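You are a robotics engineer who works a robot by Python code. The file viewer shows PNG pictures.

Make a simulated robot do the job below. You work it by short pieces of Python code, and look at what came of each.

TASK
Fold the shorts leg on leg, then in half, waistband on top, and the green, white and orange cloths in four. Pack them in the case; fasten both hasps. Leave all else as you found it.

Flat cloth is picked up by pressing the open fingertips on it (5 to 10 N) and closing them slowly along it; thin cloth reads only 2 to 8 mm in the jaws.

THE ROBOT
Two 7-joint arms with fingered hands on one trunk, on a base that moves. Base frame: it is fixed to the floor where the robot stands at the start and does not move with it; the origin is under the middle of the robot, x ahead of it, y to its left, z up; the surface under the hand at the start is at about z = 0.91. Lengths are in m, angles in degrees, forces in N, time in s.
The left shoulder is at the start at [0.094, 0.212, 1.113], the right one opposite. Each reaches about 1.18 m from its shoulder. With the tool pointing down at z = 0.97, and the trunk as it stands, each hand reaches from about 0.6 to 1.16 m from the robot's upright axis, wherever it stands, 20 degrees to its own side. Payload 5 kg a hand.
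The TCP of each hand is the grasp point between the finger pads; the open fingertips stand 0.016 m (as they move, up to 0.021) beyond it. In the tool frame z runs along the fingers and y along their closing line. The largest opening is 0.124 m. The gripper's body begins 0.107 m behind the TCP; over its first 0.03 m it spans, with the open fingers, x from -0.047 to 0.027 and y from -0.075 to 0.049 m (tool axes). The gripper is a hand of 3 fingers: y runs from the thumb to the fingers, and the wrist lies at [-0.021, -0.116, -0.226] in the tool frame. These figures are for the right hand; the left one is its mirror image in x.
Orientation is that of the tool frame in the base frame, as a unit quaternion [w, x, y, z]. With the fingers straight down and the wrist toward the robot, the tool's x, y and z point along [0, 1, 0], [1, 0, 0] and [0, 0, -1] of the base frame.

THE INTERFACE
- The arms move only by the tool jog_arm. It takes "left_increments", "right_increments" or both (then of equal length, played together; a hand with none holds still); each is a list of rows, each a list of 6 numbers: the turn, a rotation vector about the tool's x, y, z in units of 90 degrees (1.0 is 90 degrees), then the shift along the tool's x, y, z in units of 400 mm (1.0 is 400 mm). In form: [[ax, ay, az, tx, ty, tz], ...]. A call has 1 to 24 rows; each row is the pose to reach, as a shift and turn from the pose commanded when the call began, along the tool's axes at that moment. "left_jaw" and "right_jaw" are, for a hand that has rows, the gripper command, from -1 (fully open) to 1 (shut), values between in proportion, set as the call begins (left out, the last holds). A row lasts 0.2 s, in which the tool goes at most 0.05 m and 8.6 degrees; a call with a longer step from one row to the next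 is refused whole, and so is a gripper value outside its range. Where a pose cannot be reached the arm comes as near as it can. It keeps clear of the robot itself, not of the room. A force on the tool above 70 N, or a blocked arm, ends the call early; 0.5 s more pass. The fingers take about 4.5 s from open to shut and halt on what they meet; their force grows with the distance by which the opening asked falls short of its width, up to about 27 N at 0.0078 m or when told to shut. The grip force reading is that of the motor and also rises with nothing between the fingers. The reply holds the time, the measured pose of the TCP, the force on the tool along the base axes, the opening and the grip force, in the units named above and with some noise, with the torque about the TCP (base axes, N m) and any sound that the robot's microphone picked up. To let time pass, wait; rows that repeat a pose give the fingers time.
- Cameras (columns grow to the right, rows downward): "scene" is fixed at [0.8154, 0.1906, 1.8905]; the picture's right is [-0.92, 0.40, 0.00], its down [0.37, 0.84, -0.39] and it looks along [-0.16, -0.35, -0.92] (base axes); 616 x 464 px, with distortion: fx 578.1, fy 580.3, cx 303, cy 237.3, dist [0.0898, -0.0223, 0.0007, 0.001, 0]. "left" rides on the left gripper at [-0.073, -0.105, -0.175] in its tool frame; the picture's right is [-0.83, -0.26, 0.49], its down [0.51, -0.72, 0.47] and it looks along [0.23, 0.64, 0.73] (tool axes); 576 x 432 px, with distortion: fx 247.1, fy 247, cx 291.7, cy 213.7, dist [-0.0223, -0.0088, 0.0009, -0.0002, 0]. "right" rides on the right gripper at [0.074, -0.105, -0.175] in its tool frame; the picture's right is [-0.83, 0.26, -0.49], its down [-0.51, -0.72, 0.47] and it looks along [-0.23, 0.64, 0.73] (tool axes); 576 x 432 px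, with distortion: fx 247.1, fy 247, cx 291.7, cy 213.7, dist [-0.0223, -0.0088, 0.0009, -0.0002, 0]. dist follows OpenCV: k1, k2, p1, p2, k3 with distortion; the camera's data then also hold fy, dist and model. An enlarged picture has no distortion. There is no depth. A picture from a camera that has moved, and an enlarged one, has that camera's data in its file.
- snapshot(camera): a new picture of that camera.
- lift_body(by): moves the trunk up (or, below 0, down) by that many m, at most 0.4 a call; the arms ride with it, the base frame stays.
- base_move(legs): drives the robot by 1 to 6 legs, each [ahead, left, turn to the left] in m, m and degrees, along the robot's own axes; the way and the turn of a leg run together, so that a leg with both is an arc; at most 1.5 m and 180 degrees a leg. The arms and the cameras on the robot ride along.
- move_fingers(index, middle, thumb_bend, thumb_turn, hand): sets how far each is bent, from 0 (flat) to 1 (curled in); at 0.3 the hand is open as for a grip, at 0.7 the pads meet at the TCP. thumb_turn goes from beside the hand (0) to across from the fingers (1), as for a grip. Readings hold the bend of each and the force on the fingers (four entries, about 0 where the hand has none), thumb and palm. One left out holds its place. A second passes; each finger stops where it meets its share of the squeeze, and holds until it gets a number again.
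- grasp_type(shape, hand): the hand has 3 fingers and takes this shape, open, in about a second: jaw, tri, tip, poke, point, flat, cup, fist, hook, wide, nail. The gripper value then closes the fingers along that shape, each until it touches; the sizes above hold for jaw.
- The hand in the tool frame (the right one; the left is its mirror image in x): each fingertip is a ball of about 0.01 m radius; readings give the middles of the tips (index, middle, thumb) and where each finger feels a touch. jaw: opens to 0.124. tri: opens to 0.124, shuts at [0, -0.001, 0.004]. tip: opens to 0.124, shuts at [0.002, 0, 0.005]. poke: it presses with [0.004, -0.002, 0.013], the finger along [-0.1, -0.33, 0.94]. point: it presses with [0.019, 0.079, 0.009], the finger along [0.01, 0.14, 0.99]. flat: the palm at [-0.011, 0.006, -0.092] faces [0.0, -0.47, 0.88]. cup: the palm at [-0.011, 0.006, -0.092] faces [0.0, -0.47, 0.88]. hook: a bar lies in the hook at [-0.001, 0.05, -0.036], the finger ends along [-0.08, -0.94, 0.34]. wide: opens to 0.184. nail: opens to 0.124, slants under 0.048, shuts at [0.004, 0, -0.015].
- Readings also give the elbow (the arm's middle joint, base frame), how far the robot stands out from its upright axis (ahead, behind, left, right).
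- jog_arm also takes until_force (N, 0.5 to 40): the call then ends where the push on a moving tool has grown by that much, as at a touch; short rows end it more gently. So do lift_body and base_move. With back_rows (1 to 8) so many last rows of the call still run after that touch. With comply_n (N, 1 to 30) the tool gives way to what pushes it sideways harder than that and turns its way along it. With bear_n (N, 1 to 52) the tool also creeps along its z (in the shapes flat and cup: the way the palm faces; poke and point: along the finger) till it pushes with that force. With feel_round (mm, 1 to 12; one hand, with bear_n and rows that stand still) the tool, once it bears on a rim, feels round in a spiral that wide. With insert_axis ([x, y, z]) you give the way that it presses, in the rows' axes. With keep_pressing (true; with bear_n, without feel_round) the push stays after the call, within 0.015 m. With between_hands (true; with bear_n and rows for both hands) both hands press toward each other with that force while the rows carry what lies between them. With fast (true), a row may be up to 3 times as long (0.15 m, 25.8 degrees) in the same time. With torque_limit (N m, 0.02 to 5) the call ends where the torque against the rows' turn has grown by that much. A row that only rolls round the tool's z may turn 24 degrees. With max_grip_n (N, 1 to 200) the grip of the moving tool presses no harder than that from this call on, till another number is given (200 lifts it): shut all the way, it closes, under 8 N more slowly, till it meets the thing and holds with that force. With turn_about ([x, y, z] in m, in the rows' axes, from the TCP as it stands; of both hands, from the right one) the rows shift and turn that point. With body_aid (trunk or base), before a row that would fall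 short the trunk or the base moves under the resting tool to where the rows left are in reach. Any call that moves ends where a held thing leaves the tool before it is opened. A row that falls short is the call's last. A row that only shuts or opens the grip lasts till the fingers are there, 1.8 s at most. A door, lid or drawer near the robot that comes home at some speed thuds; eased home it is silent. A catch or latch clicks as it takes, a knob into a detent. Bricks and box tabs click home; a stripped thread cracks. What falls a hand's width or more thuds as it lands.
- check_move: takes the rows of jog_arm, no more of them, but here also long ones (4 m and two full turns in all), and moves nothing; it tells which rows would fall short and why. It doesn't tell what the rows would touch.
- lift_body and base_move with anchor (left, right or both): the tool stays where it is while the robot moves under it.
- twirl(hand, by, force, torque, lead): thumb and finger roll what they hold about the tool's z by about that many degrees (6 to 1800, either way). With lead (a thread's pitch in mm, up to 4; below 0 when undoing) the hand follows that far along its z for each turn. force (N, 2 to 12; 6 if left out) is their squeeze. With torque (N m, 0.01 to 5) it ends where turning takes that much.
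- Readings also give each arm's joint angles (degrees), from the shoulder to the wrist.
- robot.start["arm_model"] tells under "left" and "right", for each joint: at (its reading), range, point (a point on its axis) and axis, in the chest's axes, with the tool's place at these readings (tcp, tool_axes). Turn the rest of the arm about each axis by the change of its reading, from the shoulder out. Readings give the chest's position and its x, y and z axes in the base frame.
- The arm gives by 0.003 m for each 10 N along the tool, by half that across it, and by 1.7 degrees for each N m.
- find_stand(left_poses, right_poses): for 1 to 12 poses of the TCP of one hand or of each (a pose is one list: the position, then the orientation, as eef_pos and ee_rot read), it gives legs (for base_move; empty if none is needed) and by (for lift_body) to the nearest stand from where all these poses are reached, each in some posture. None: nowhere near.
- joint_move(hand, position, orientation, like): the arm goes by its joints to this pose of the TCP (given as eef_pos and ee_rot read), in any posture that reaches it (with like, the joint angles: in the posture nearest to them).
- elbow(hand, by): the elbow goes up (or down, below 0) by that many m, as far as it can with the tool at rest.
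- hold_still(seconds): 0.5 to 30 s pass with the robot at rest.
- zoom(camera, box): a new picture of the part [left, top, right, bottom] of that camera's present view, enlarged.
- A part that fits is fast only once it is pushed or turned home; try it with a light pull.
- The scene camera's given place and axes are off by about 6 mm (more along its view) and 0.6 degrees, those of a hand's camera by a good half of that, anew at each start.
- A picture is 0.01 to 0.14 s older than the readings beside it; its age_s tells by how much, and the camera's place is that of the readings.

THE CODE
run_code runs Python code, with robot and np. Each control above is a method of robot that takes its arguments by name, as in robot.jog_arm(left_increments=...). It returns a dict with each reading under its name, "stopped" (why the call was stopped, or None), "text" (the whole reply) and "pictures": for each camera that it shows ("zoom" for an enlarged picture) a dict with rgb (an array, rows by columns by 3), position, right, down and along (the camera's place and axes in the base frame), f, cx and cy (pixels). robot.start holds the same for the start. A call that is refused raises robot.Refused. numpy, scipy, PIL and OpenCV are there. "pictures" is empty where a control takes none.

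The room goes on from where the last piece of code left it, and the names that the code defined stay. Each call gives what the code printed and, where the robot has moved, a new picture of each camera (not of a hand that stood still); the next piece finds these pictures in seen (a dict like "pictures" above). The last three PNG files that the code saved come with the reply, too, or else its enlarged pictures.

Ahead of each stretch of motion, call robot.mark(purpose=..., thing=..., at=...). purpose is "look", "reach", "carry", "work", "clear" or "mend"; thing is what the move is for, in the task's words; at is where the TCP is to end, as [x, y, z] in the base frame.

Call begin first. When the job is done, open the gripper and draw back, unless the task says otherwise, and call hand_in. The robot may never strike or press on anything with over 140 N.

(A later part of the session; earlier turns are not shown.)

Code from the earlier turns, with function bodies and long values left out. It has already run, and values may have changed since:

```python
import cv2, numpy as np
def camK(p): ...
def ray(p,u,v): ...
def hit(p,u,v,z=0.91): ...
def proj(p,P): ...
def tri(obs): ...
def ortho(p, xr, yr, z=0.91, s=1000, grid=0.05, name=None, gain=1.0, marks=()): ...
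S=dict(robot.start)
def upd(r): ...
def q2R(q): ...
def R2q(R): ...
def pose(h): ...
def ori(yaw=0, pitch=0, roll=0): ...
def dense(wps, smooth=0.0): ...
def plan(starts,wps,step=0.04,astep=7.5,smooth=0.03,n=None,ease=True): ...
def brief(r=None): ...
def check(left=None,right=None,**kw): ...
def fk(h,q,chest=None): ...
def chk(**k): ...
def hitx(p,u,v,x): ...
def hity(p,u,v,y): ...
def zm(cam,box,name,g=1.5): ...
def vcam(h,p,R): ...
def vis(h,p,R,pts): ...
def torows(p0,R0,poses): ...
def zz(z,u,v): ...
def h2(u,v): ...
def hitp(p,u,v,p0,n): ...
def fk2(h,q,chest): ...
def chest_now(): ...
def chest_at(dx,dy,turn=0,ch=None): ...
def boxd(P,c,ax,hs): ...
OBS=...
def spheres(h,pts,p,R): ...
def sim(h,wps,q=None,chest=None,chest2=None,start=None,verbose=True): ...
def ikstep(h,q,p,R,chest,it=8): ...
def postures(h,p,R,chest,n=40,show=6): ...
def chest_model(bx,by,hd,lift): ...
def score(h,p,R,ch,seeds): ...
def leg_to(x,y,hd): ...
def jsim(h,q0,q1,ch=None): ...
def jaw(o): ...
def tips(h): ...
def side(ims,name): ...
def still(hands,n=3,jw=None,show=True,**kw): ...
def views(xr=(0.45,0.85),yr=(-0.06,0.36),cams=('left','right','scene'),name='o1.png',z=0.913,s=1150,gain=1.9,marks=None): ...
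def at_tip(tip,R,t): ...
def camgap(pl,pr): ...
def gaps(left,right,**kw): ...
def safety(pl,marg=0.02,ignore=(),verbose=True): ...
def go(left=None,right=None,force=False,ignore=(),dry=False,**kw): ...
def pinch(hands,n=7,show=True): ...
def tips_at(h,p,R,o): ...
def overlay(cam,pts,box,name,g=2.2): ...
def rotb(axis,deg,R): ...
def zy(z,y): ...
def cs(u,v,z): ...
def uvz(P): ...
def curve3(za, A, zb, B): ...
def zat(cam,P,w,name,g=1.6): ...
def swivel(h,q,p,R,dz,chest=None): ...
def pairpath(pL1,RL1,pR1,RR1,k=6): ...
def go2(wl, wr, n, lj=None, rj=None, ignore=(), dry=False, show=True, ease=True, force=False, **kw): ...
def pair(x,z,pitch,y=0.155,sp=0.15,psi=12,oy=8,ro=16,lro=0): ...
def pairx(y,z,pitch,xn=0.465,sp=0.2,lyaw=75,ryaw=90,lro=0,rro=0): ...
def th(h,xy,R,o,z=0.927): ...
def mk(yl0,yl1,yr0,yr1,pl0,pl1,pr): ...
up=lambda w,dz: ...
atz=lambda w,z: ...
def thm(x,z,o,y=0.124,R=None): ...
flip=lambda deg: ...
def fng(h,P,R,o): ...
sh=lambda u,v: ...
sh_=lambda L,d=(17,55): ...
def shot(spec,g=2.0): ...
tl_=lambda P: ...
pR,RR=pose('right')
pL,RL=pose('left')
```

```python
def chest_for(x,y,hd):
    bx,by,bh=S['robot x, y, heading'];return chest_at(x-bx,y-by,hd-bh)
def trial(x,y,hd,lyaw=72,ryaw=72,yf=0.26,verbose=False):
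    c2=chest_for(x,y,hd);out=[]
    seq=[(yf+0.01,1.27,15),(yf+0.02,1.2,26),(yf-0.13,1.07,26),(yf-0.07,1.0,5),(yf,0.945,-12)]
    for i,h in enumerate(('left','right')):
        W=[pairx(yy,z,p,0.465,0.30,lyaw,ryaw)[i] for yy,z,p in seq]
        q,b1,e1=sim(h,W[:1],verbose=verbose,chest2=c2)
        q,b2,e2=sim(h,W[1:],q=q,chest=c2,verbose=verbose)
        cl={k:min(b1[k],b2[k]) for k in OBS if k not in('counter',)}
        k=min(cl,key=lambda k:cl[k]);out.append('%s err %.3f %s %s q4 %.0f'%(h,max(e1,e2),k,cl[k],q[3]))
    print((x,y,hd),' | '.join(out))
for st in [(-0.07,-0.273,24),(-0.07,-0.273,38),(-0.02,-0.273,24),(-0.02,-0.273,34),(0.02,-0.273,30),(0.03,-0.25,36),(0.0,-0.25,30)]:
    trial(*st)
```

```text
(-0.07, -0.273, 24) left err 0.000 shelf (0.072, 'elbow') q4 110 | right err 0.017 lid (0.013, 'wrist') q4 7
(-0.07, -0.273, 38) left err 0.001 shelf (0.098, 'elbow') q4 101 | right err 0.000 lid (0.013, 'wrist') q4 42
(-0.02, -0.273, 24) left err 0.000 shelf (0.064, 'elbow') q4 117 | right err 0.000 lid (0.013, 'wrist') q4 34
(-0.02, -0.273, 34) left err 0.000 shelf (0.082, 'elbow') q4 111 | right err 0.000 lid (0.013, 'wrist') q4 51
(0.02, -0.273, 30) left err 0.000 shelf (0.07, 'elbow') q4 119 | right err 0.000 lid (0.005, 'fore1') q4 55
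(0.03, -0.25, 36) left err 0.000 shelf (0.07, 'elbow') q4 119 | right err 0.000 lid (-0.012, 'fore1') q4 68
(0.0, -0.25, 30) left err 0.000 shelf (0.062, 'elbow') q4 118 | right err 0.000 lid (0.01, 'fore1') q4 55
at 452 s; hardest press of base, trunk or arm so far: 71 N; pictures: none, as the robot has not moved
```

```python
robot.mark(purpose='carry',thing='green cloth',at=[0.465,0.27,1.27])
r=upd(robot.base_move(legs=[leg_to(-0.02,-0.273,34)]));brief(r);print(S['robot x, y, heading'])
(a,Ra),(b,Rb)=pairx(0.27,1.27,15,0.465,0.295,74,68)
wl,wr=pairpath(a,Ra,b,Rb)
print(go2(wl,wr,16,dry=True))
```

```text
t 453.5 stopped: None
  left [0.6472 0.228  1.1192] y [ 0.84  0.53 -0.14] z [ 0.48 -0.84 -0.26] F [0.3, 0.2, 0.7] open 0.0 grip 26.5 ff [0.0, 0.0, 0.1, 0.0, 0.0, 0.1] j [132.1, 44.7, -125.0, 95.0, 41.2, 12.4, 142.9]
  right [0.7012 0.2336 1.4186] y [0.48 0.84 0.26] z [-0.05  0.32 -0.94] F [-0.3, 1.0, -1.3] open 0.0 grip 26.5 ff [0.0, 0.1, 0.0, 0.0, 0.0, 0.0] j [146.6, 28.1, -99.1, 73.9, 106.0, -50.4, 25.3]
  | hardest press of base, trunk or arm so far: 71 N
  | stops so far: 2
[-0.02, -0.2752, 33.8]
 sim left q [ 160.   37. -118.  116.   73.  -95.  110.] elbow [0.01 0.32 1.53] err 0.000 
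 sim right q [132.  26. -93.  71.  90. -48.  16.] elbow [ 0.61 -0.32  1.38] err 0.000 
 spacing 0.294..0.303 rows needed 12.9
True
at 454 s; hardest press of base, trunk or arm so far: 71 N; pictures: scene, right, left
```

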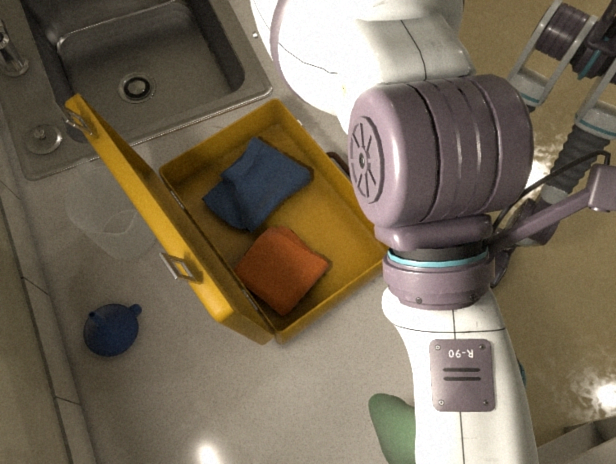

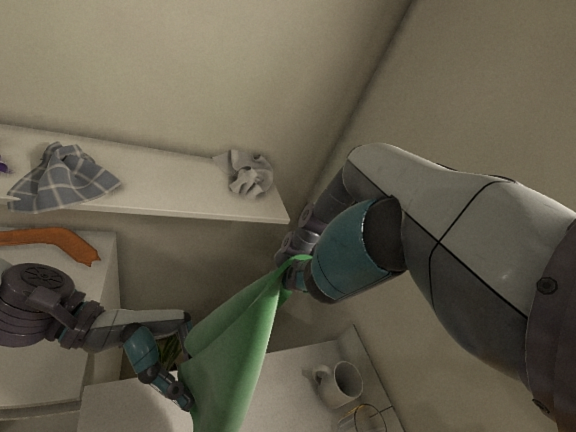

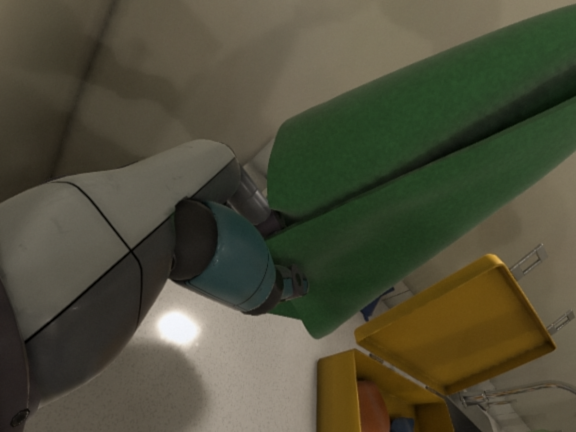

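```python
robot.mark(purpose='work',thing='green cloth',at=[0.465,0.27,1.27])
r=go2(wl,wr,16)
shot([('left',[120,100,520,400]),('right',[60,100,460,400]),('scene',[250,190,616,464])],1.8)
```

```text
sim left q [ 160.   37. -118.  116.   73.  -95.  110.] elbow [0.01 0.32 1.53] err 0.000 
 sim right q [132.  26. -93.  71.  90. -48.  16.] elbow [ 0.61 -0.32  1.38] err 0.000 
 spacing 0.294..0.303 rows needed 12.9
t 457.4 stopped: None
  left [0.4651 0.2698 1.2699] y [0.27 0.93 0.26] z [ 0.07  0.25 -0.97] F [0.3, 0.1, 0.0] open 0.0 grip 26.9 ff [0.1, 0.0, 0.0, 0.0, 0.0, 0.1] j [163.3, 35.6, -121.5, 115.9, 74.9, -92.3, 110.6]
  right [0.7602 0.27   1.2695] y [0.36 0.9  0.26] z [ 0.09  0.24 -0.97] F [-0.4, 1.0, -1.2] open 0.0 grip 27.1 ff [0.0, 0.0, 0.0, 0.1, 0.0, 0.1] j [137.9, 25.2, -103.9, 71.3, 98.8, -41.7, 15.0]
  | left joints allow a turn about the tool's z of: [260.0, -90.0]
  | right joints allow a turn about the tool's z of: [130.0, -70.0]
  | hardest press of base, trunk or arm so far: 71 N
  | stops so far: 2
at 458 s; hardest press of base, trunk or arm so far: 71 N; pictures: scene, right, left, z1.png, z2.png, z3.png
```

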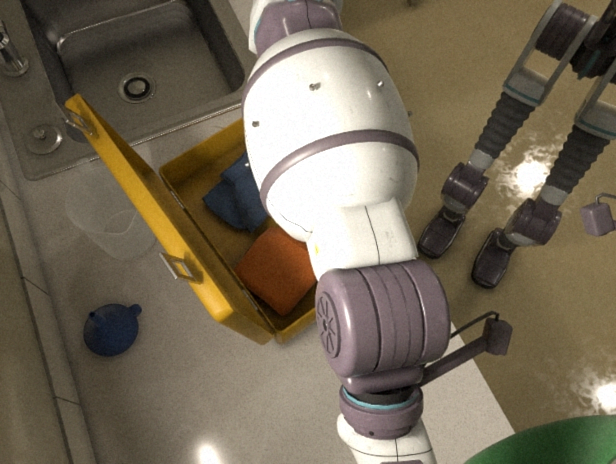

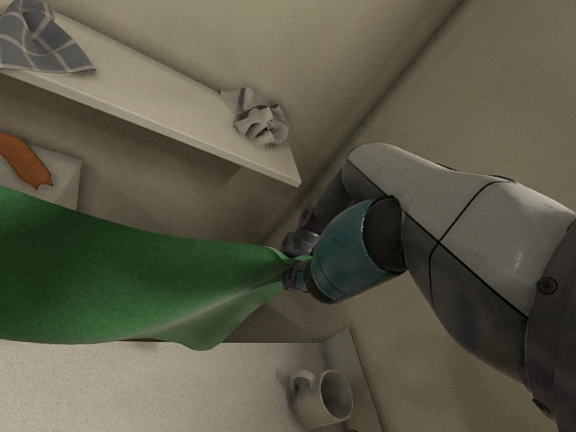

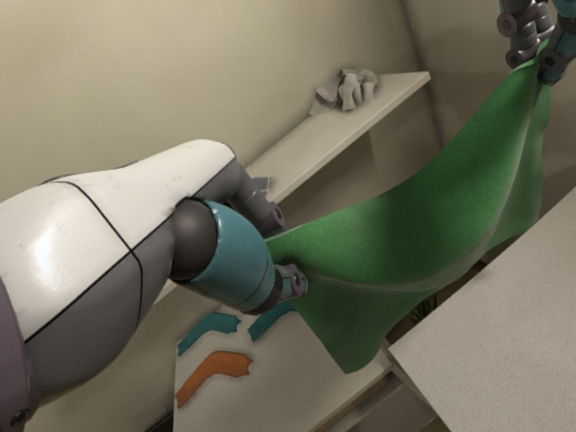

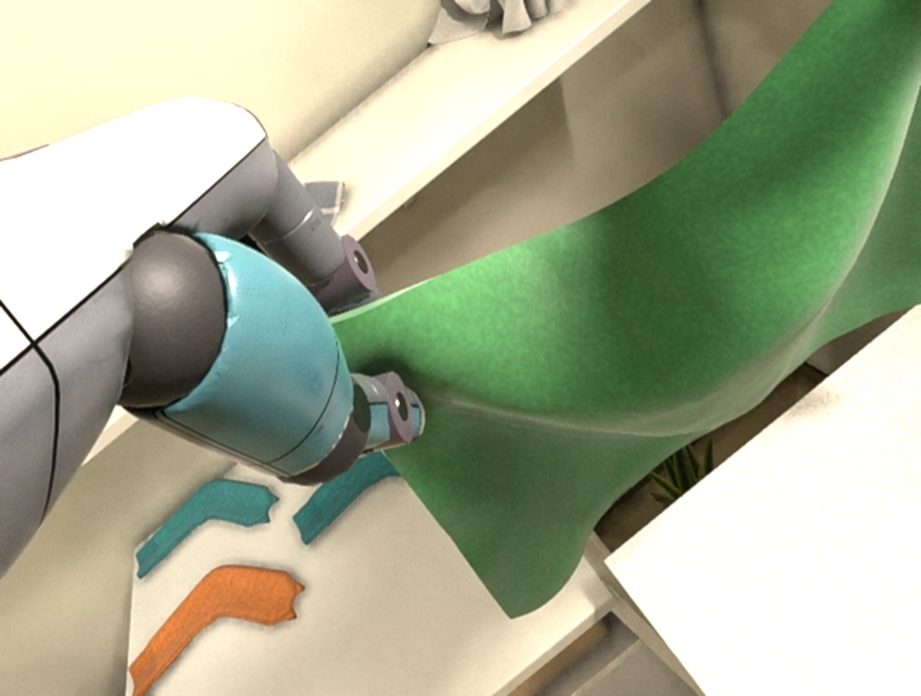

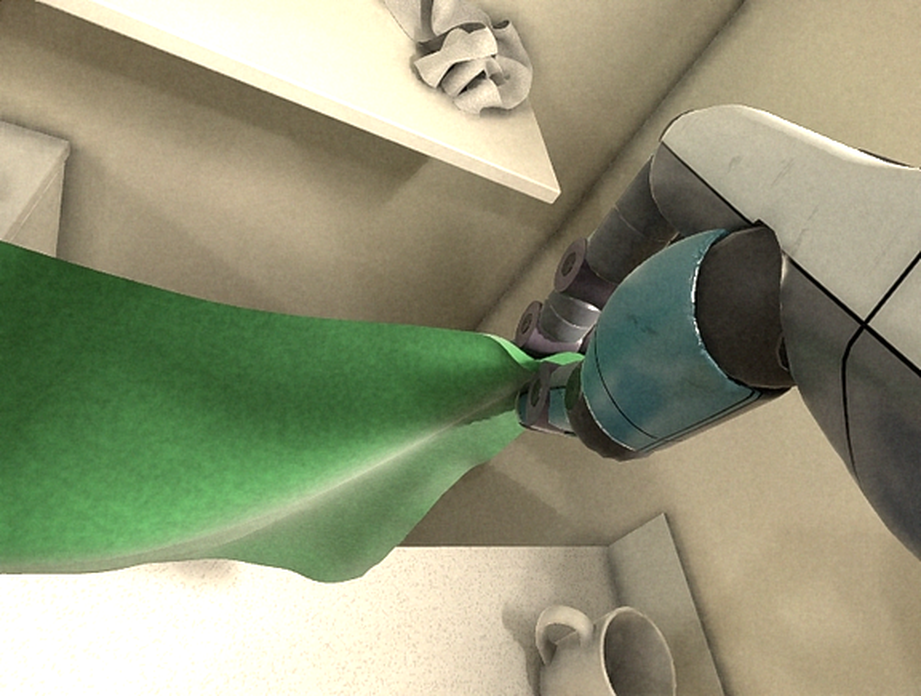

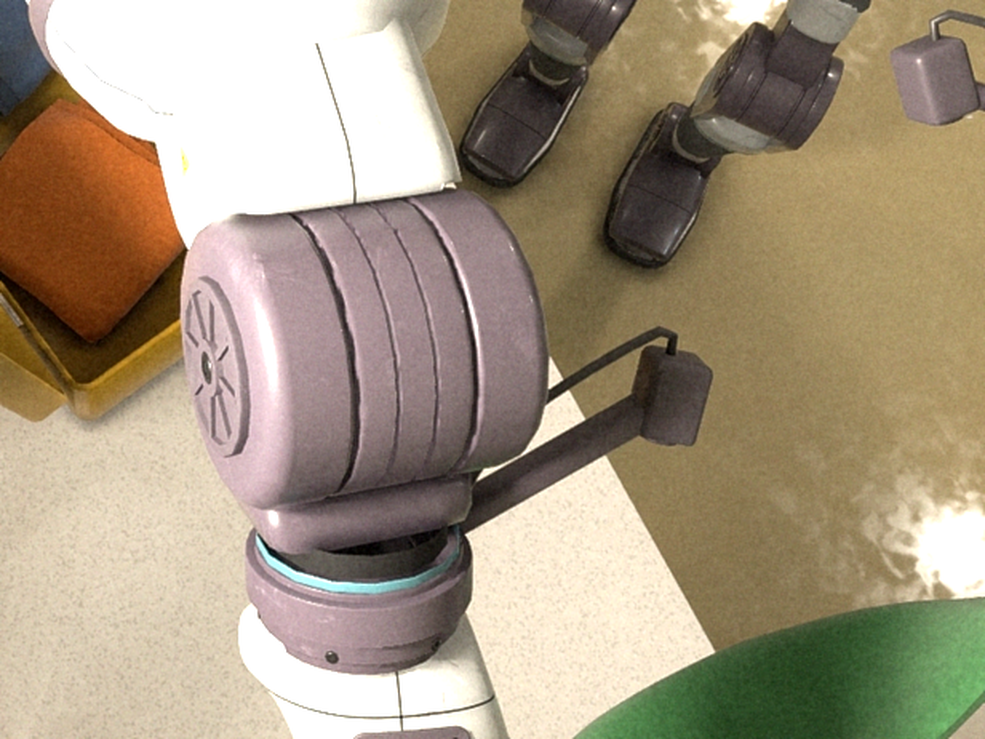

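```python
robot.mark(purpose='work',thing='green cloth',at=[0.785,0.27,1.27])
(a,Ra),(b,Rb)=pairx(0.27,1.27,15,0.46,0.325,80,74)
r=go2([(a,Ra)],[(b,Rb)],5,until_force=2.5)
shot([('left',[200,0,576,400]),('right',[0,130,400,430])],1.8)
```

```text
sim left q [ 159.   36. -117.  115.   75. -100.  114.] elbow [0.03 0.32 1.53] err 0.000 
 sim right q [132.  25. -95.  64. 103. -46.  -0.] elbow [ 0.6  -0.31  1.39] err 0.000 
 spacing 0.299..0.325 rows needed 1.8
t 460.1 stopped: None
  left [0.4602 0.2705 1.27  ] y [0.17 0.95 0.26] z [ 0.04  0.25 -0.97] F [-0.2, 0.1, 0.0] open 0.0 grip 26.6 ff [0.0, 0.0, 0.1, 0.1, 0.0, 0.0] j [157.4, 36.2, -114.8, 114.4, 74.0, -101.7, 113.2]
  right [0.7847 0.2703 1.2705] y [0.27 0.93 0.26] z [ 0.07  0.25 -0.97] F [-0.8, 0.7, -1.0] open 0.0 grip 27.0 ff [0.1, 0.0, 0.0, 0.1, 0.1, 0.0] j [133.9, 24.3, -98.5, 64.0, 105.9, -44.7, -0.6]
  | left joints allow a turn about the tool's z of: [270.0, -80.0]
  | right joints allow a turn about the tool's z of: [120.0, -50.0]
  | hardest press of base, trunk or arm so far: 71 N
  | stops so far: 2
at 460 s; hardest press of base, trunk or arm so far: 71 N; pictures: scene, right, left, z1.png, z2.png
```

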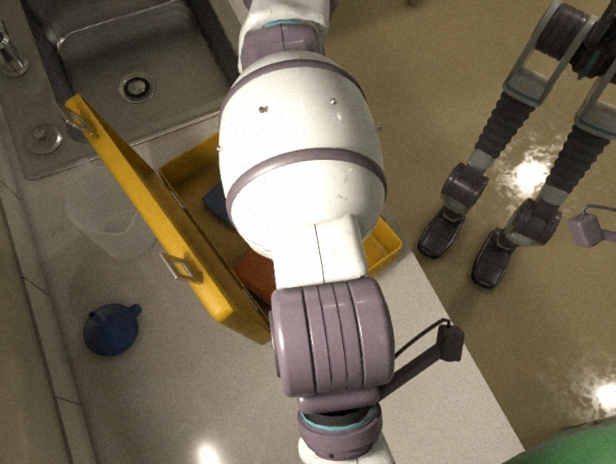

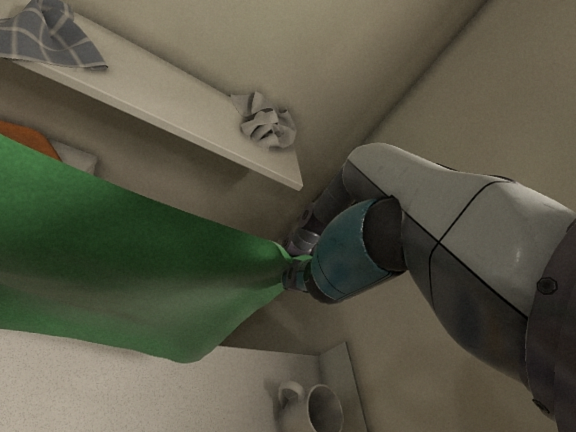

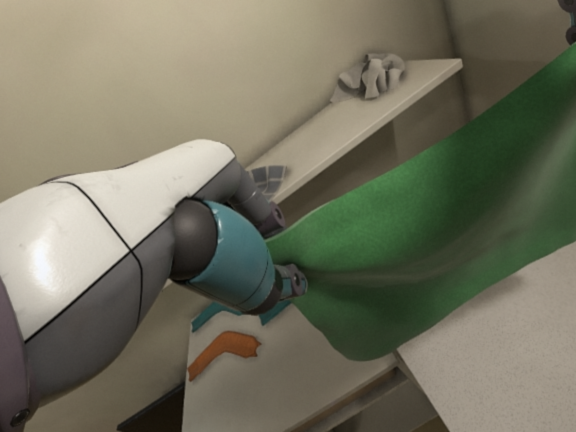

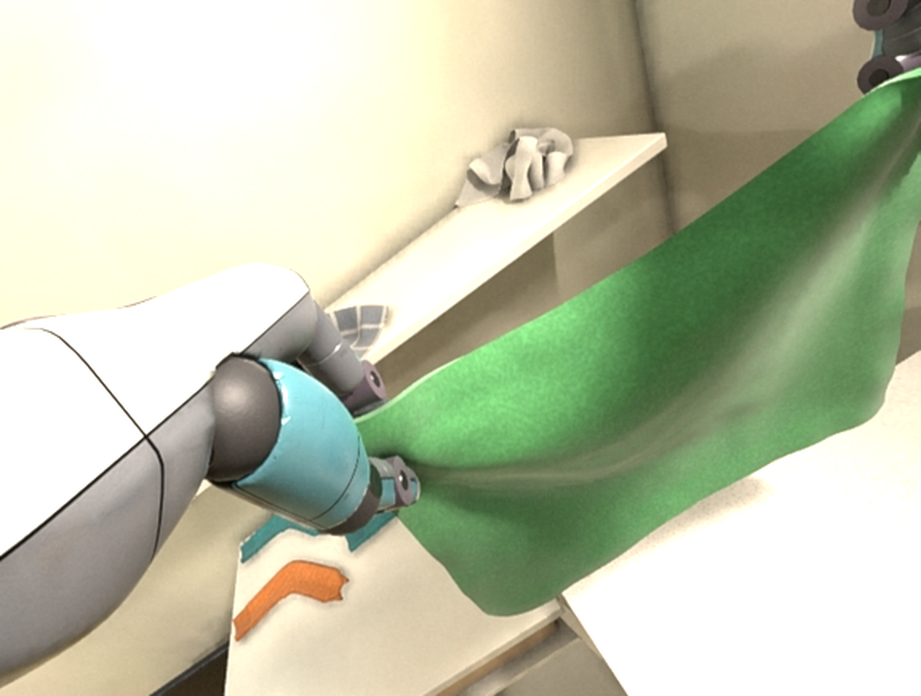

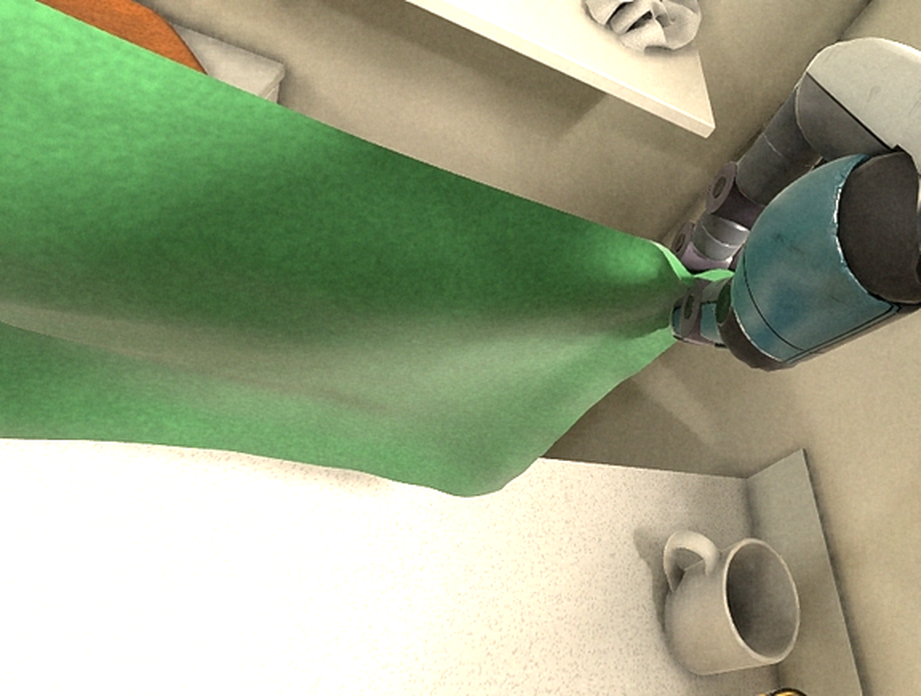

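```python
Z1,Z2=shot([('left',[200,0,576,400]),('right',[0,130,400,430])],1.8)
print(tri([zz(Z1,880,415),zz(Z2,475,495)]))
for u,v in [(400,515),(450,575),(490,612),(560,598),(660,520),(760,465),(870,425),(897,350),(915,250)]:print('L',(u,v),np.round(hity(*zz(Z1,u,v),0.27),3))
for u,v in [(0,437),(200,448),(380,475),(470,495),(545,455),(620,385),(670,348)]:print('R',(u,v),np.round(hity(*zz(Z2,u,v),0.27),3))
```

```text
(array([0.7705, 0.2552, 1.0196]), [0.006194853519205852, 0.006194853519205904])
L (400, 515) [0.437 0.27  1.229]
L (450, 575) [0.426 0.27  1.142]
L (490, 612) [0.421 0.27  1.06 ]
L (560, 598) [0.475 0.27  1.008]
L (660, 520) [0.588 0.27  1.027]
L (760, 465) [0.687 0.27  1.009]
L (870, 425) [0.802 0.27  0.952]
L (897, 350) [0.813 0.27  1.045]
L (915, 250) [0.807 0.27  1.147]
R (0, 437) [0.55  0.27  1.038]
R (200, 448) [0.623 0.27  1.043]
R (380, 475) [0.711 0.27  1.019]
R (470, 495) [0.774 0.27  0.99 ]
R (545, 455) [0.795 0.27  1.075]
R (620, 385) [0.794 0.27  1.179]
R (670, 348) [0.799 0.27  1.222]
at 462 s; hardest press of base, trunk or arm so far: 71 N; pictures: z1.png, z2.png
```

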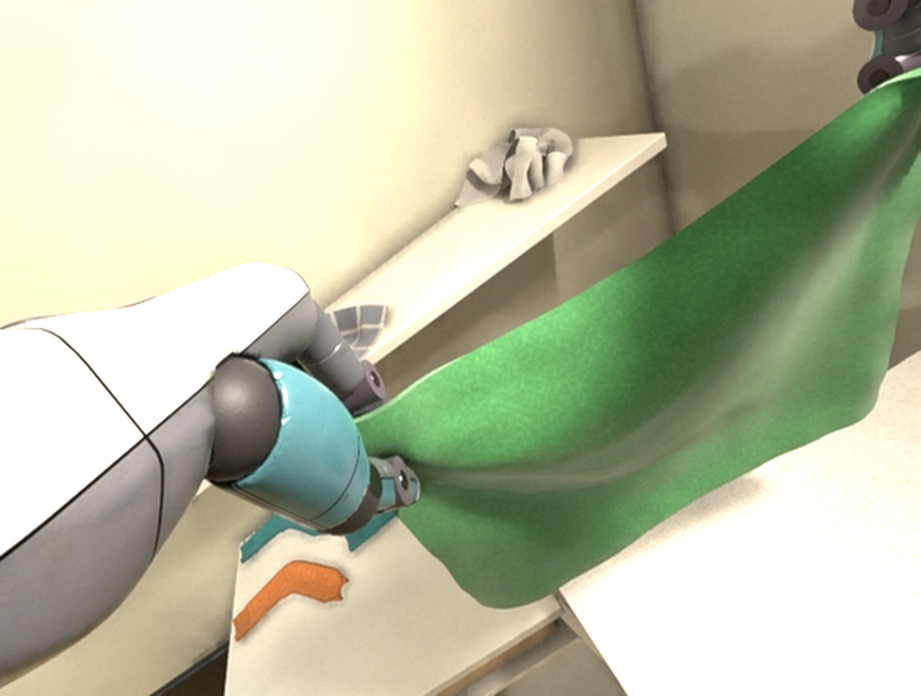

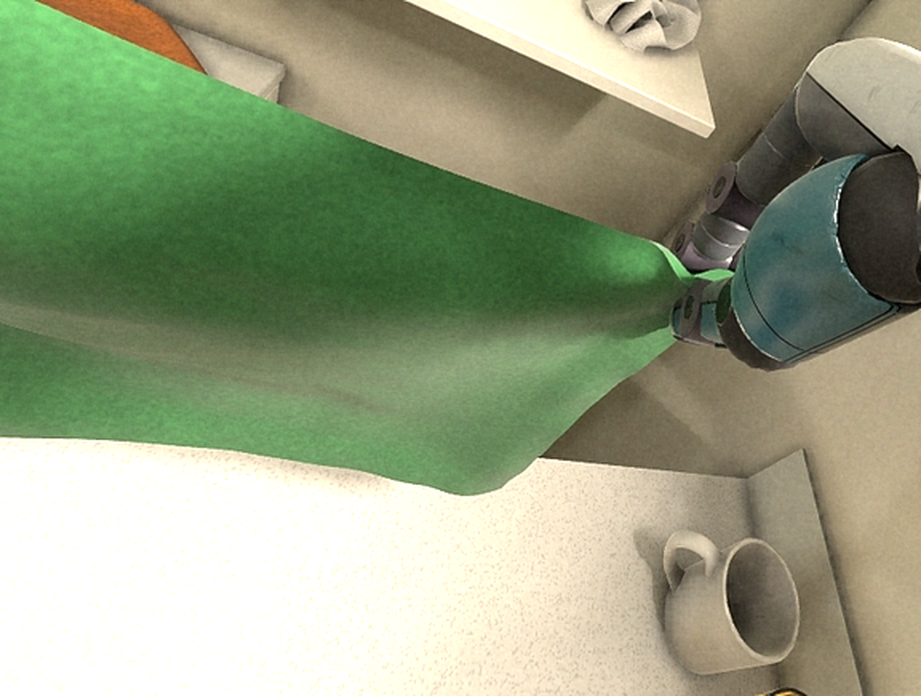

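```python
def seqx(seq,xn=0.47,sp=0.327):
    wl=[];wr=[]
    for y,z,p,ly,ry in seq:
        (a,Ra),(b,Rb)=pairx(y,z,p,xn,sp,ly,ry);wl.append((a,Ra));wr.append((b,Rb))
    return wl,wr
s1=[(0.282,1.185,20,80,74),(0.255,1.14,24,80,70),(0.195,1.09,24,80,66),(0.145,1.04,18,80,62)]
s2=[(0.165,1.0,8,80,66),(0.21,0.975,0,80,72),(0.265,0.945,-12,80,76)]
print(go2(*seqx(s1),14,dry=True));print(go2(*seqx(s1+s2),24,dry=True))
wl,wr=seqx(s1+s2);_=sim('right',wr);_=sim('left',wl)
```

```text
sim left q [ 140.   20. -121.  123.   66. -105.  145.] elbow [0.19 0.29 1.43] err 0.000 
 sim right q [ 121.   43. -102.   90.   63.  -31.   39.] elbow [ 0.63 -0.45  1.29] err 0.000 {('lid', 'wrist'): 0.014}
 spacing 0.325..0.327 rows needed 8.2
False
 sim left q [ 128.   41. -115.  109.   70.  -82.  117.] elbow [0.06 0.39 1.33] err 0.000 
 sim right q [113.   9. -96.  38. 100. -60. -15.] elbow [ 0.57 -0.18  1.23] err 0.000 {('lid', 'wrist'): -0.004, ('lid', 'fore2'): -0.004, ('lid', 'fore1'): -0.003}
 spacing 0.325..0.327 rows needed 12.7
False
    right [0.797 0.282 1.185] q [127.  27. -98.  68. 100. -34.   1.] elbow [ 0.61 -0.32  1.34] err 0.000
    right [0.797 0.255 1.14 ] q [ 127.   32. -104.   77.   85.  -24.   19.] elbow [ 0.62 -0.36  1.34] err 0.000
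    right [0.797 0.195 1.09 ] q [ 124.   39. -105.   87.   66.  -24.   37.] elbow [ 0.63 -0.42  1.31] err 0.000
    right [0.797 0.145 1.04 ] q [ 122.   42. -105.   90.   63.  -30.   40.] elbow [ 0.63 -0.45  1.29] err 0.000
    right [0.797 0.165 1.   ] q [ 122.   36. -107.   81.   83.  -35.   20.] elbow [ 0.63 -0.39  1.29] err 0.000
    right [0.797 0.21  0.975] q [ 118.   26. -103.   66.   96.  -43.    2.] elbow [ 0.62 -0.31  1.27] err 0.000
    right [0.797 0.265 0.945] q [114.   9. -99.  38. 103. -59. -15.] elbow [ 0.57 -0.18  1.24] err 0.000
   clear {'counter': (0.076, 'fing'), 'lid': (-0.005, 'wrist')}
    left [0.47  0.282 1.185] q [ 151.   35. -119.  118.   64. -102.  121.] elbow [0.06 0.34 1.48] err 0.000
    left [0.47  0.255 1.14 ] q [ 148.   30. -122.  121.   61. -104.  130.] elbow [0.1  0.32 1.47] err 0.000
    left [0.47  0.195 1.09 ] q [ 145.   23. -123.  123.   63. -106.  140.] elbow [0.16 0.3  1.46] err 0.000
    left [0.47  0.145 1.04 ] q [ 140.   20. -120.  123.   66. -105.  145.] elbow [0.19 0.29 1.43] err 0.000
    left [0.47  0.165 1.   ] q [ 136.   26. -120.  121.   66.  -97.  139.] elbow [0.16 0.33 1.4 ] err 0.000
    left [0.47  0.21  0.975] q [ 133.   33. -119.  117.   66.  -90.  131.] elbow [0.11 0.36 1.37] err 0.000
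    left [0.47  0.265 0.945] q [ 129.   41. -116.  109.   71.  -81.  117.] elbow [0.06 0.39 1.33] err 0.000
   clear {'shelf': (0.078, 'elbow'), 'counter': (0.076, 'fing')}
at 462 s; hardest press of base, trunk or arm so far: 71 N; pictures: none, as the robot has not moved
```

```python
s1=[(0.295,1.185,18,80,72),(0.27,1.14,20,80,66),(0.21,1.09,18,80,58),(0.165,1.04,10,80,54)]
s2=[(0.18,1.0,2,80,56),(0.225,0.975,-4,80,62),(0.275,0.945,-12,80,70)]
print(go2(*seqx(s1,0.467),14,dry=True));print(go2(*seqx(s1+s2,0.467),24,dry=True))
wl,wr=seqx(s1+s2,0.467)
q=None
for w in wr:
    q,b,e=sim('right',[w],q=q,verbose=False);print(q.round(0),b['lid'],b['case'],round(e,4))
```

```text
sim left q [ 138.   27. -116.  122.   67. -101.  138.] elbow [0.15 0.33 1.41] err 0.000 
 sim right q [ 125.   36. -106.   86.   66.  -41.   45.] elbow [ 0.63 -0.4   1.32] err 0.000 
 spacing 0.325..0.327 rows needed 8.2
True
 sim left q [ 126.   43. -113.  109.   69.  -83.  115.] elbow [0.05 0.4  1.32] err 0.000 
 sim right q [113.   9. -96.  39.  96. -59.  -7.] elbow [ 0.57 -0.17  1.23] err 0.000 {('lid', 'fore2'): 0.019, ('lid', 'fore1'): 0.006}
 spacing 0.325..0.327 rows needed 12.1
False
[ 128.   24. -100.   66.   99.  -36.    5.] (0.076, 'fore1') (0.279, 'elbow') 0.0
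[ 129.   28. -107.   75.   83.  -29.   26.] (0.063, 'fore2') (0.257, 'fore1') 0.0
[ 128.   34. -109.   85.   64.  -33.   48.] (0.05, 'wrist') (0.207, 'thumb') 0.0
[ 126.   36. -109.   86.   67.  -40.   46.] (0.034, 'wrist') (0.153, 'thumb') 0.0
[ 123.   31. -108.   78.   79.  -43.   34.] (0.029, 'fore2') (0.152, 'thumb') 0.0
[ 119.   23. -104.   64.   90.  -48.   16.] (0.016, 'fore1') (0.165, 'fore1') 0.0
[114.   8. -99.  39.  99. -58.  -7.] (0.007, 'fore1') (0.147, 'fore1') 0.0
at 462 s; hardest press of base, trunk or arm so far: 71 N; pictures: none, as the robot has not moved
```

```python
robot.mark(purpose='work',thing='green cloth',at=[0.467,0.165,1.04])
r=go2(*seqx(s1,0.467),16)
Pn=views((0.38,0.9),(0.0,0.40))
```

```text
sim left q [ 138.   27. -116.  122.   67. -101.  138.] elbow [0.15 0.33 1.41] err 0.000 
 sim right q [ 124.   36. -105.   86.   66.  -42.   45.] elbow [ 0.63 -0.4   1.31] err 0.000 
 spacing 0.325..0.327 rows needed 8.2
t 466.2 stopped: None
  left [0.4666 0.1654 1.0404] y [0.17 0.97 0.18] z [ 0.02  0.18 -0.98] F [0.1, 0.4, 0.0] open 0.0 grip 27.5 ff [0.1, 0.1, 0.0, 0.1, 0.0, 0.1] j [138.7, 26.5, -117.6, 121.7, 67.8, -100.6, 137.9]
  right [0.7944 0.1642 1.0398] y [0.58 0.8  0.17] z [ 0.1   0.13 -0.99] F [-0.7, 1.0, -0.7] open 0.0 grip 27.1 ff [0.1, 0.1, 0.0, 0.0, 0.0, 0.1] j [131.3, 34.1, -116.7, 86.3, 69.7, -35.8, 49.0]
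  | left joints allow a turn about the tool's z of: [290.0, -40.0]
  | right joints allow a turn about the tool's z of: [160.0, -10.0]
  | hardest press of base, trunk or arm so far: 71 N
  | stops so far: 2
at 466 s; hardest press of base, trunk or arm so far: 71 N; pictures: scene, right, left, o1.png
```

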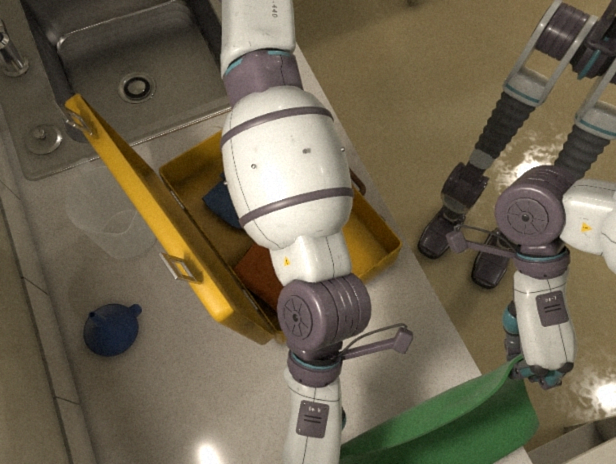

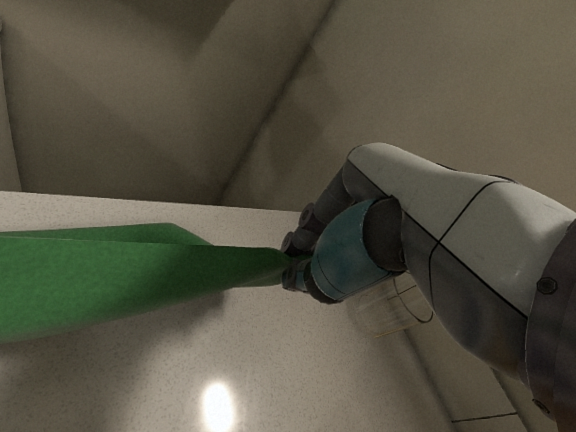

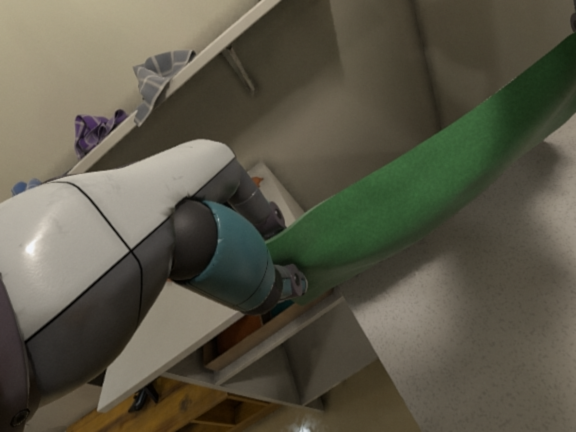

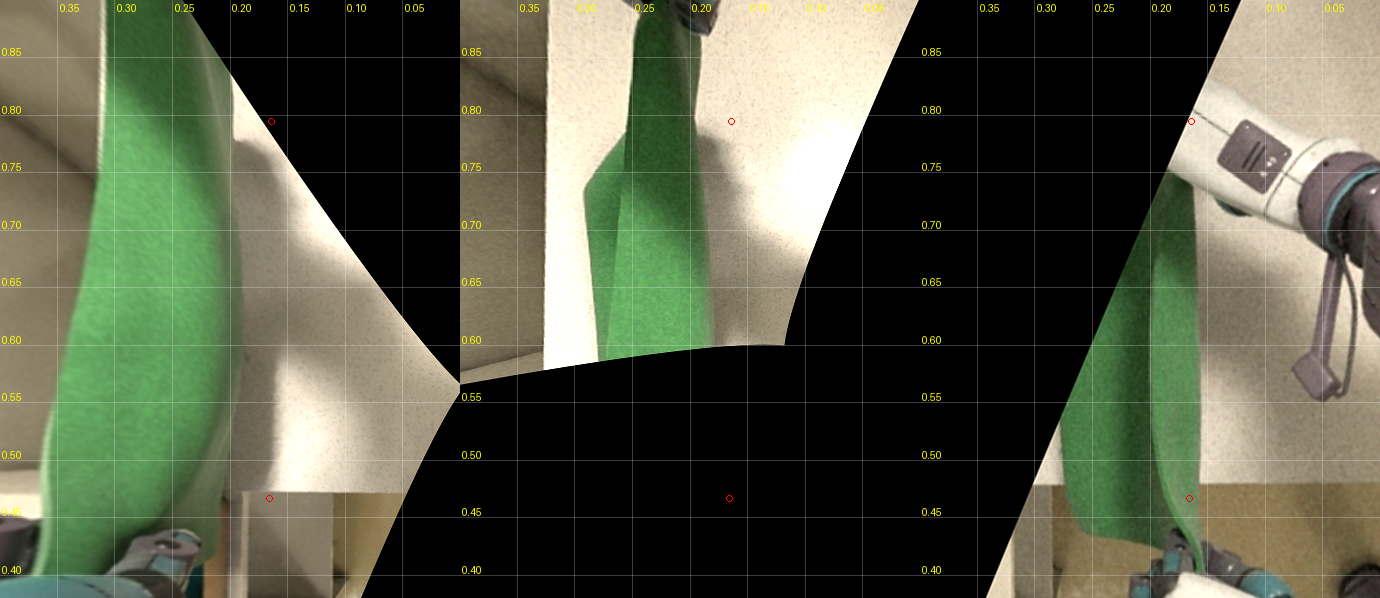

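```python
Z1=zat('right',(0.76,0.27,0.915),130,'z1.png',2.0)
Z2=zat('scene',(0.48,0.24,0.915),150,'z2.png',1.6)
Z3=zat('left',(0.76,0.2,0.93),160,'z3.png',2.2)
```

```text
at 467 s; hardest press of base, trunk or arm so far: 71 N; pictures: z1.png, z2.png, z3.png
```

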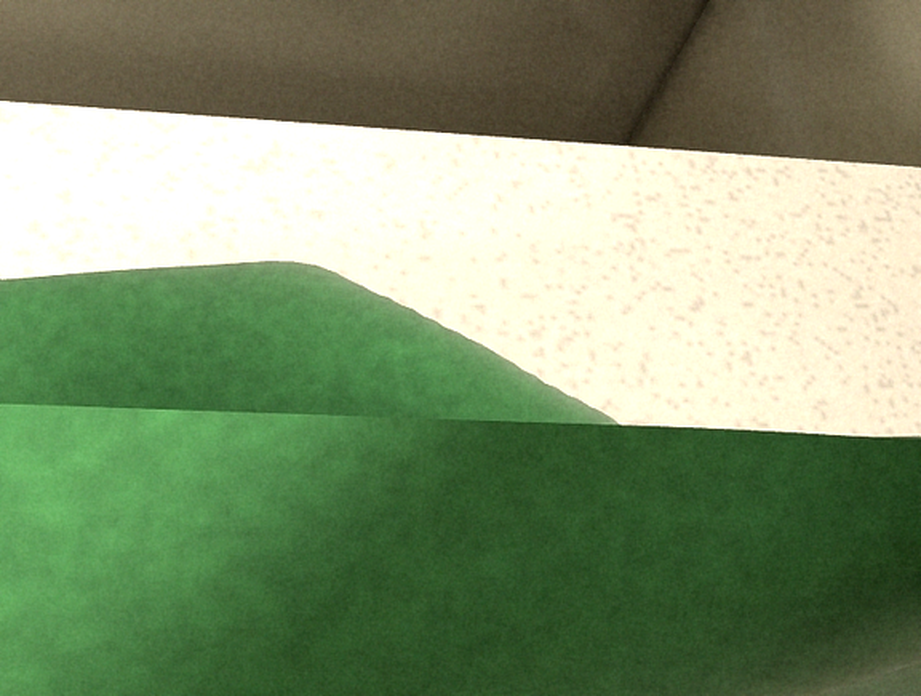

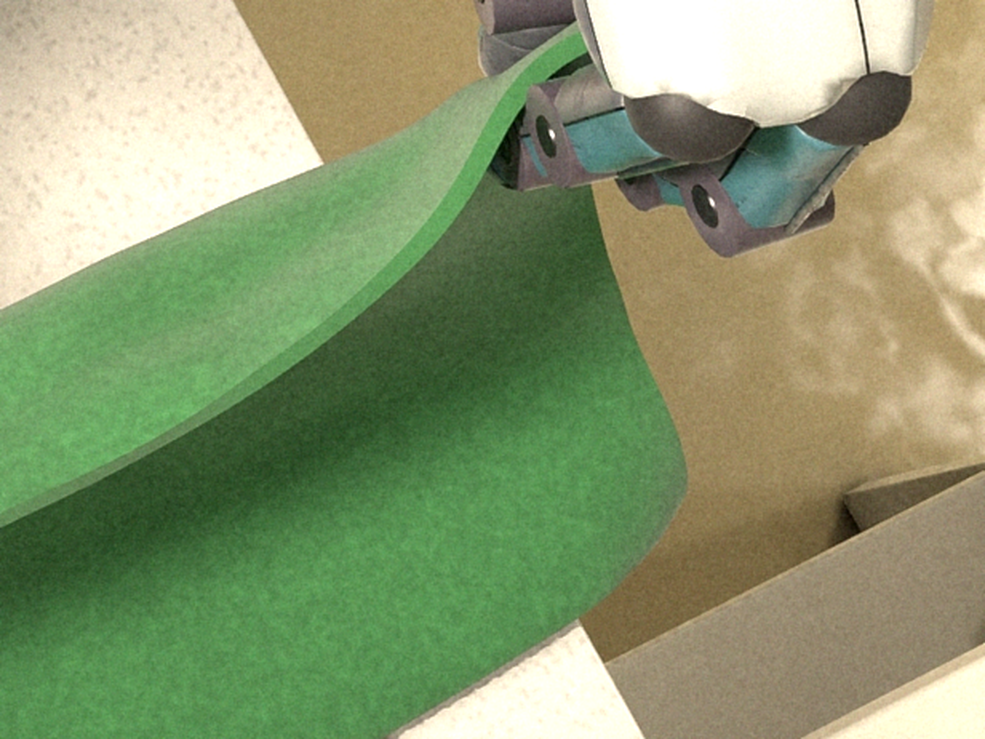

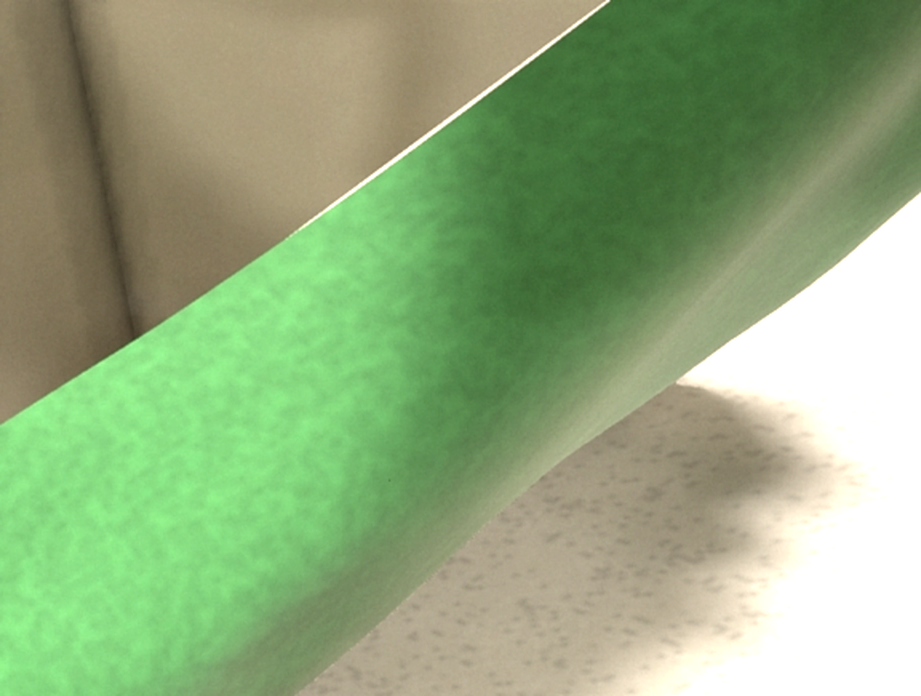

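```python
sa=[(0.20,1.13,14,80,60),(0.27,1.205,18,80,70),(0.36,1.205,20,80,74),(0.365,1.13,22,80,74)]
print(go2(*seqx(sa,0.470),16,dry=True))
robot.mark(purpose='mend',thing='green cloth',at=[0.47,0.365,1.13])
r=go2(*seqx(sa,0.470),16)
shot([('left',[200,0,576,400]),('right',[0,130,400,430])],1.8)
```

```text
sim left q [ 142.   41. -119.  115.   51.  -99.  116.] elbow [0.04 0.38 1.42] err 0.000 
 sim right q [118.  17. -91.  55.  95. -33.  -3.] elbow [ 0.6  -0.24  1.28] err 0.000 
 spacing 0.327..0.328 rows needed 10.1
True
 sim left q [ 142.   41. -119.  115.   51.  -99.  116.] elbow [0.04 0.38 1.42] err 0.000 
 sim right q [118.  17. -91.  55.  95. -33.  -3.] elbow [ 0.6  -0.24  1.28] err 0.000 
 spacing 0.327..0.328 rows needed 10.1
t 470.3 stopped: None
  left [0.4699 0.365  1.1291] y [0.15 0.92 0.37] z [ 0.07  0.36 -0.93] F [-0.2, 0.2, 0.5] open 0.0 grip 27.0 ff [0.1, 0.1, 0.1, 0.0, 0.0, 0.0] j [146.8, 39.6, -124.4, 114.9, 53.7, -95.5, 119.2]
  right [0.7971 0.3645 1.1317] y [0.25 0.89 0.38] z [ 0.1   0.37 -0.92] F [-0.5, 0.8, 0.1] open 0.0 grip 27.1 ff [0.1, 0.0, 0.0, 0.0, 0.0, 0.0] j [121.6, 16.7, -98.1, 55.4, 102.3, -28.8, -4.6]
  | left joints allow a turn about the tool's z of: [270.0, -60.0]
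  | right joints allow a turn about the tool's z of: [0.0, -40.0]
  | hardest press of base, trunk or arm so far: 71 N
  | stops so far: 2
at 471 s; hardest press of base, trunk or arm so far: 71 N; pictures: scene, right, left, z1.png, z2.png
```

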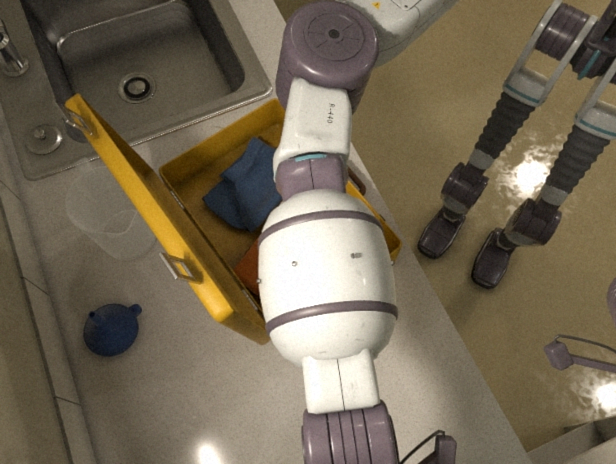

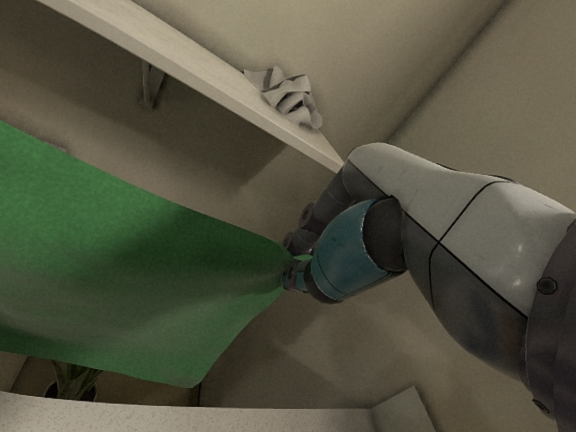

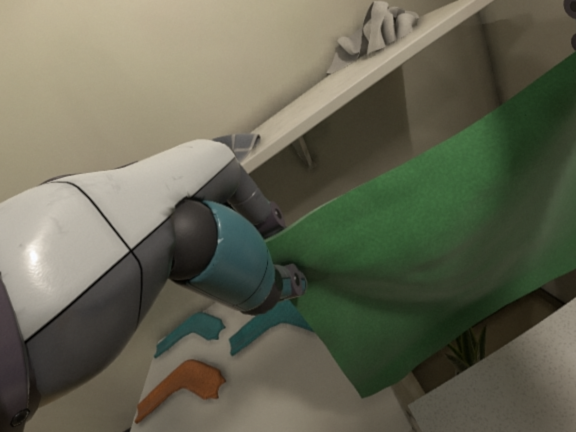

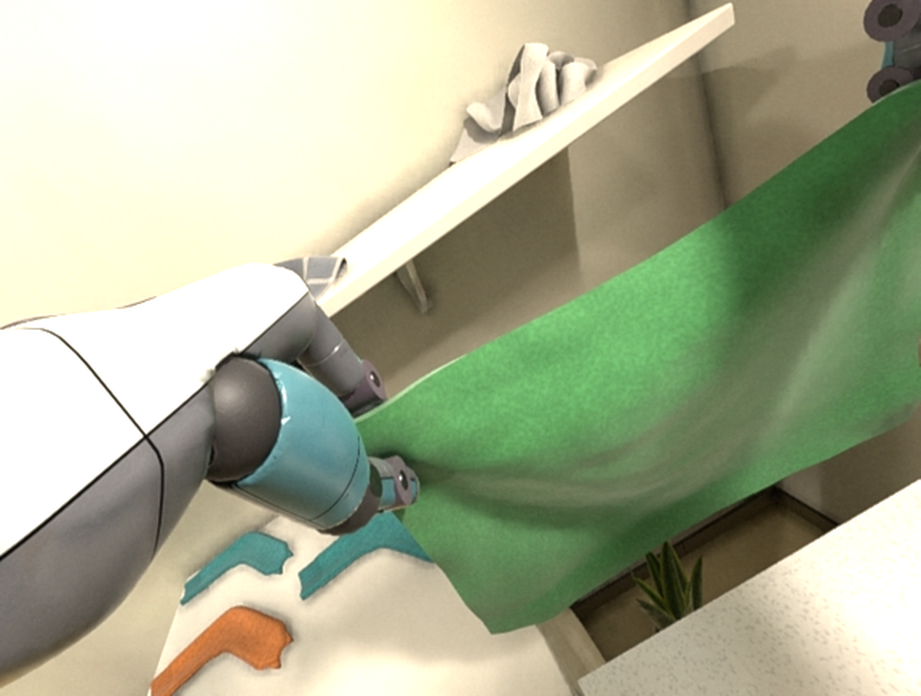

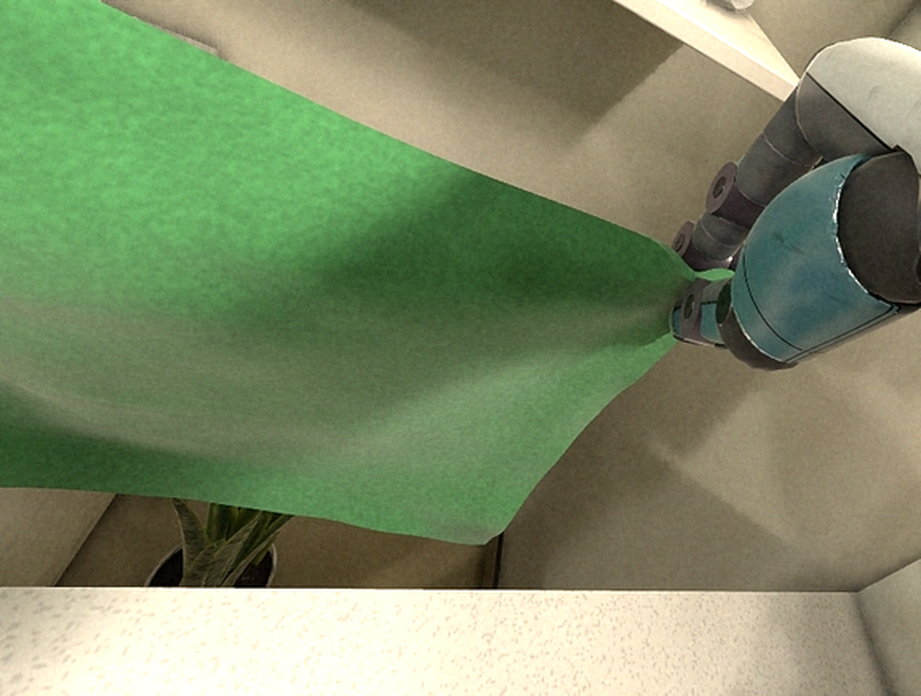

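```python
sb=[(0.31,1.118,22,80,70),(0.25,1.10,20,80,63),(0.195,1.075,15,80,57),(0.155,1.045,10,80,52)]
robot.mark(purpose='work',thing='green cloth',at=[0.47,0.155,1.045])
r=go2(*seqx(sb,0.470),14)
Pn=views((0.38,0.9),(0.0,0.40))
Z1=zat('right',(0.76,0.27,0.915),150,'z1.png',2.0)
```

```text
sim left q [ 137.   26. -115.  122.   68. -103.  138.] elbow [0.16 0.32 1.41] err 0.000 
 sim right q [ 125.   37. -107.   88.   65.  -42.   48.] elbow [ 0.63 -0.41  1.32] err 0.000 
 spacing 0.327..0.327 rows needed 6.7
t 474.2 stopped: None
  left [0.4681 0.1563 1.0437] y [0.17 0.97 0.18] z [ 0.03  0.17 -0.98] F [0.2, 0.5, 0.0] open 0.0 grip 27.3 ff [0.0, 0.0, 0.0, 0.1, 0.0, 0.1] j [137.2, 26.4, -115.2, 121.7, 67.6, -102.6, 137.8]
  right [0.7949 0.1551 1.0452] y [0.61 0.77 0.16] z [ 0.11  0.13 -0.99] F [-0.5, 0.7, -0.7] open 0.0 grip 26.8 ff [0.0, 0.1, 0.0, 0.1, 0.1, 0.1] j [132.9, 34.5, -118.1, 87.7, 68.4, -36.7, 52.6]
  | left joints allow a turn about the tool's z of: [300.0, -40.0]
  | right joints allow a turn about the tool's z of: [170.0, -10.0]
  | hardest press of base, trunk or arm so far: 71 N
  | stops so far: 2
at 475 s; hardest press of base, trunk or arm so far: 71 N; pictures: scene, right, left, o1.png, z1.png
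```

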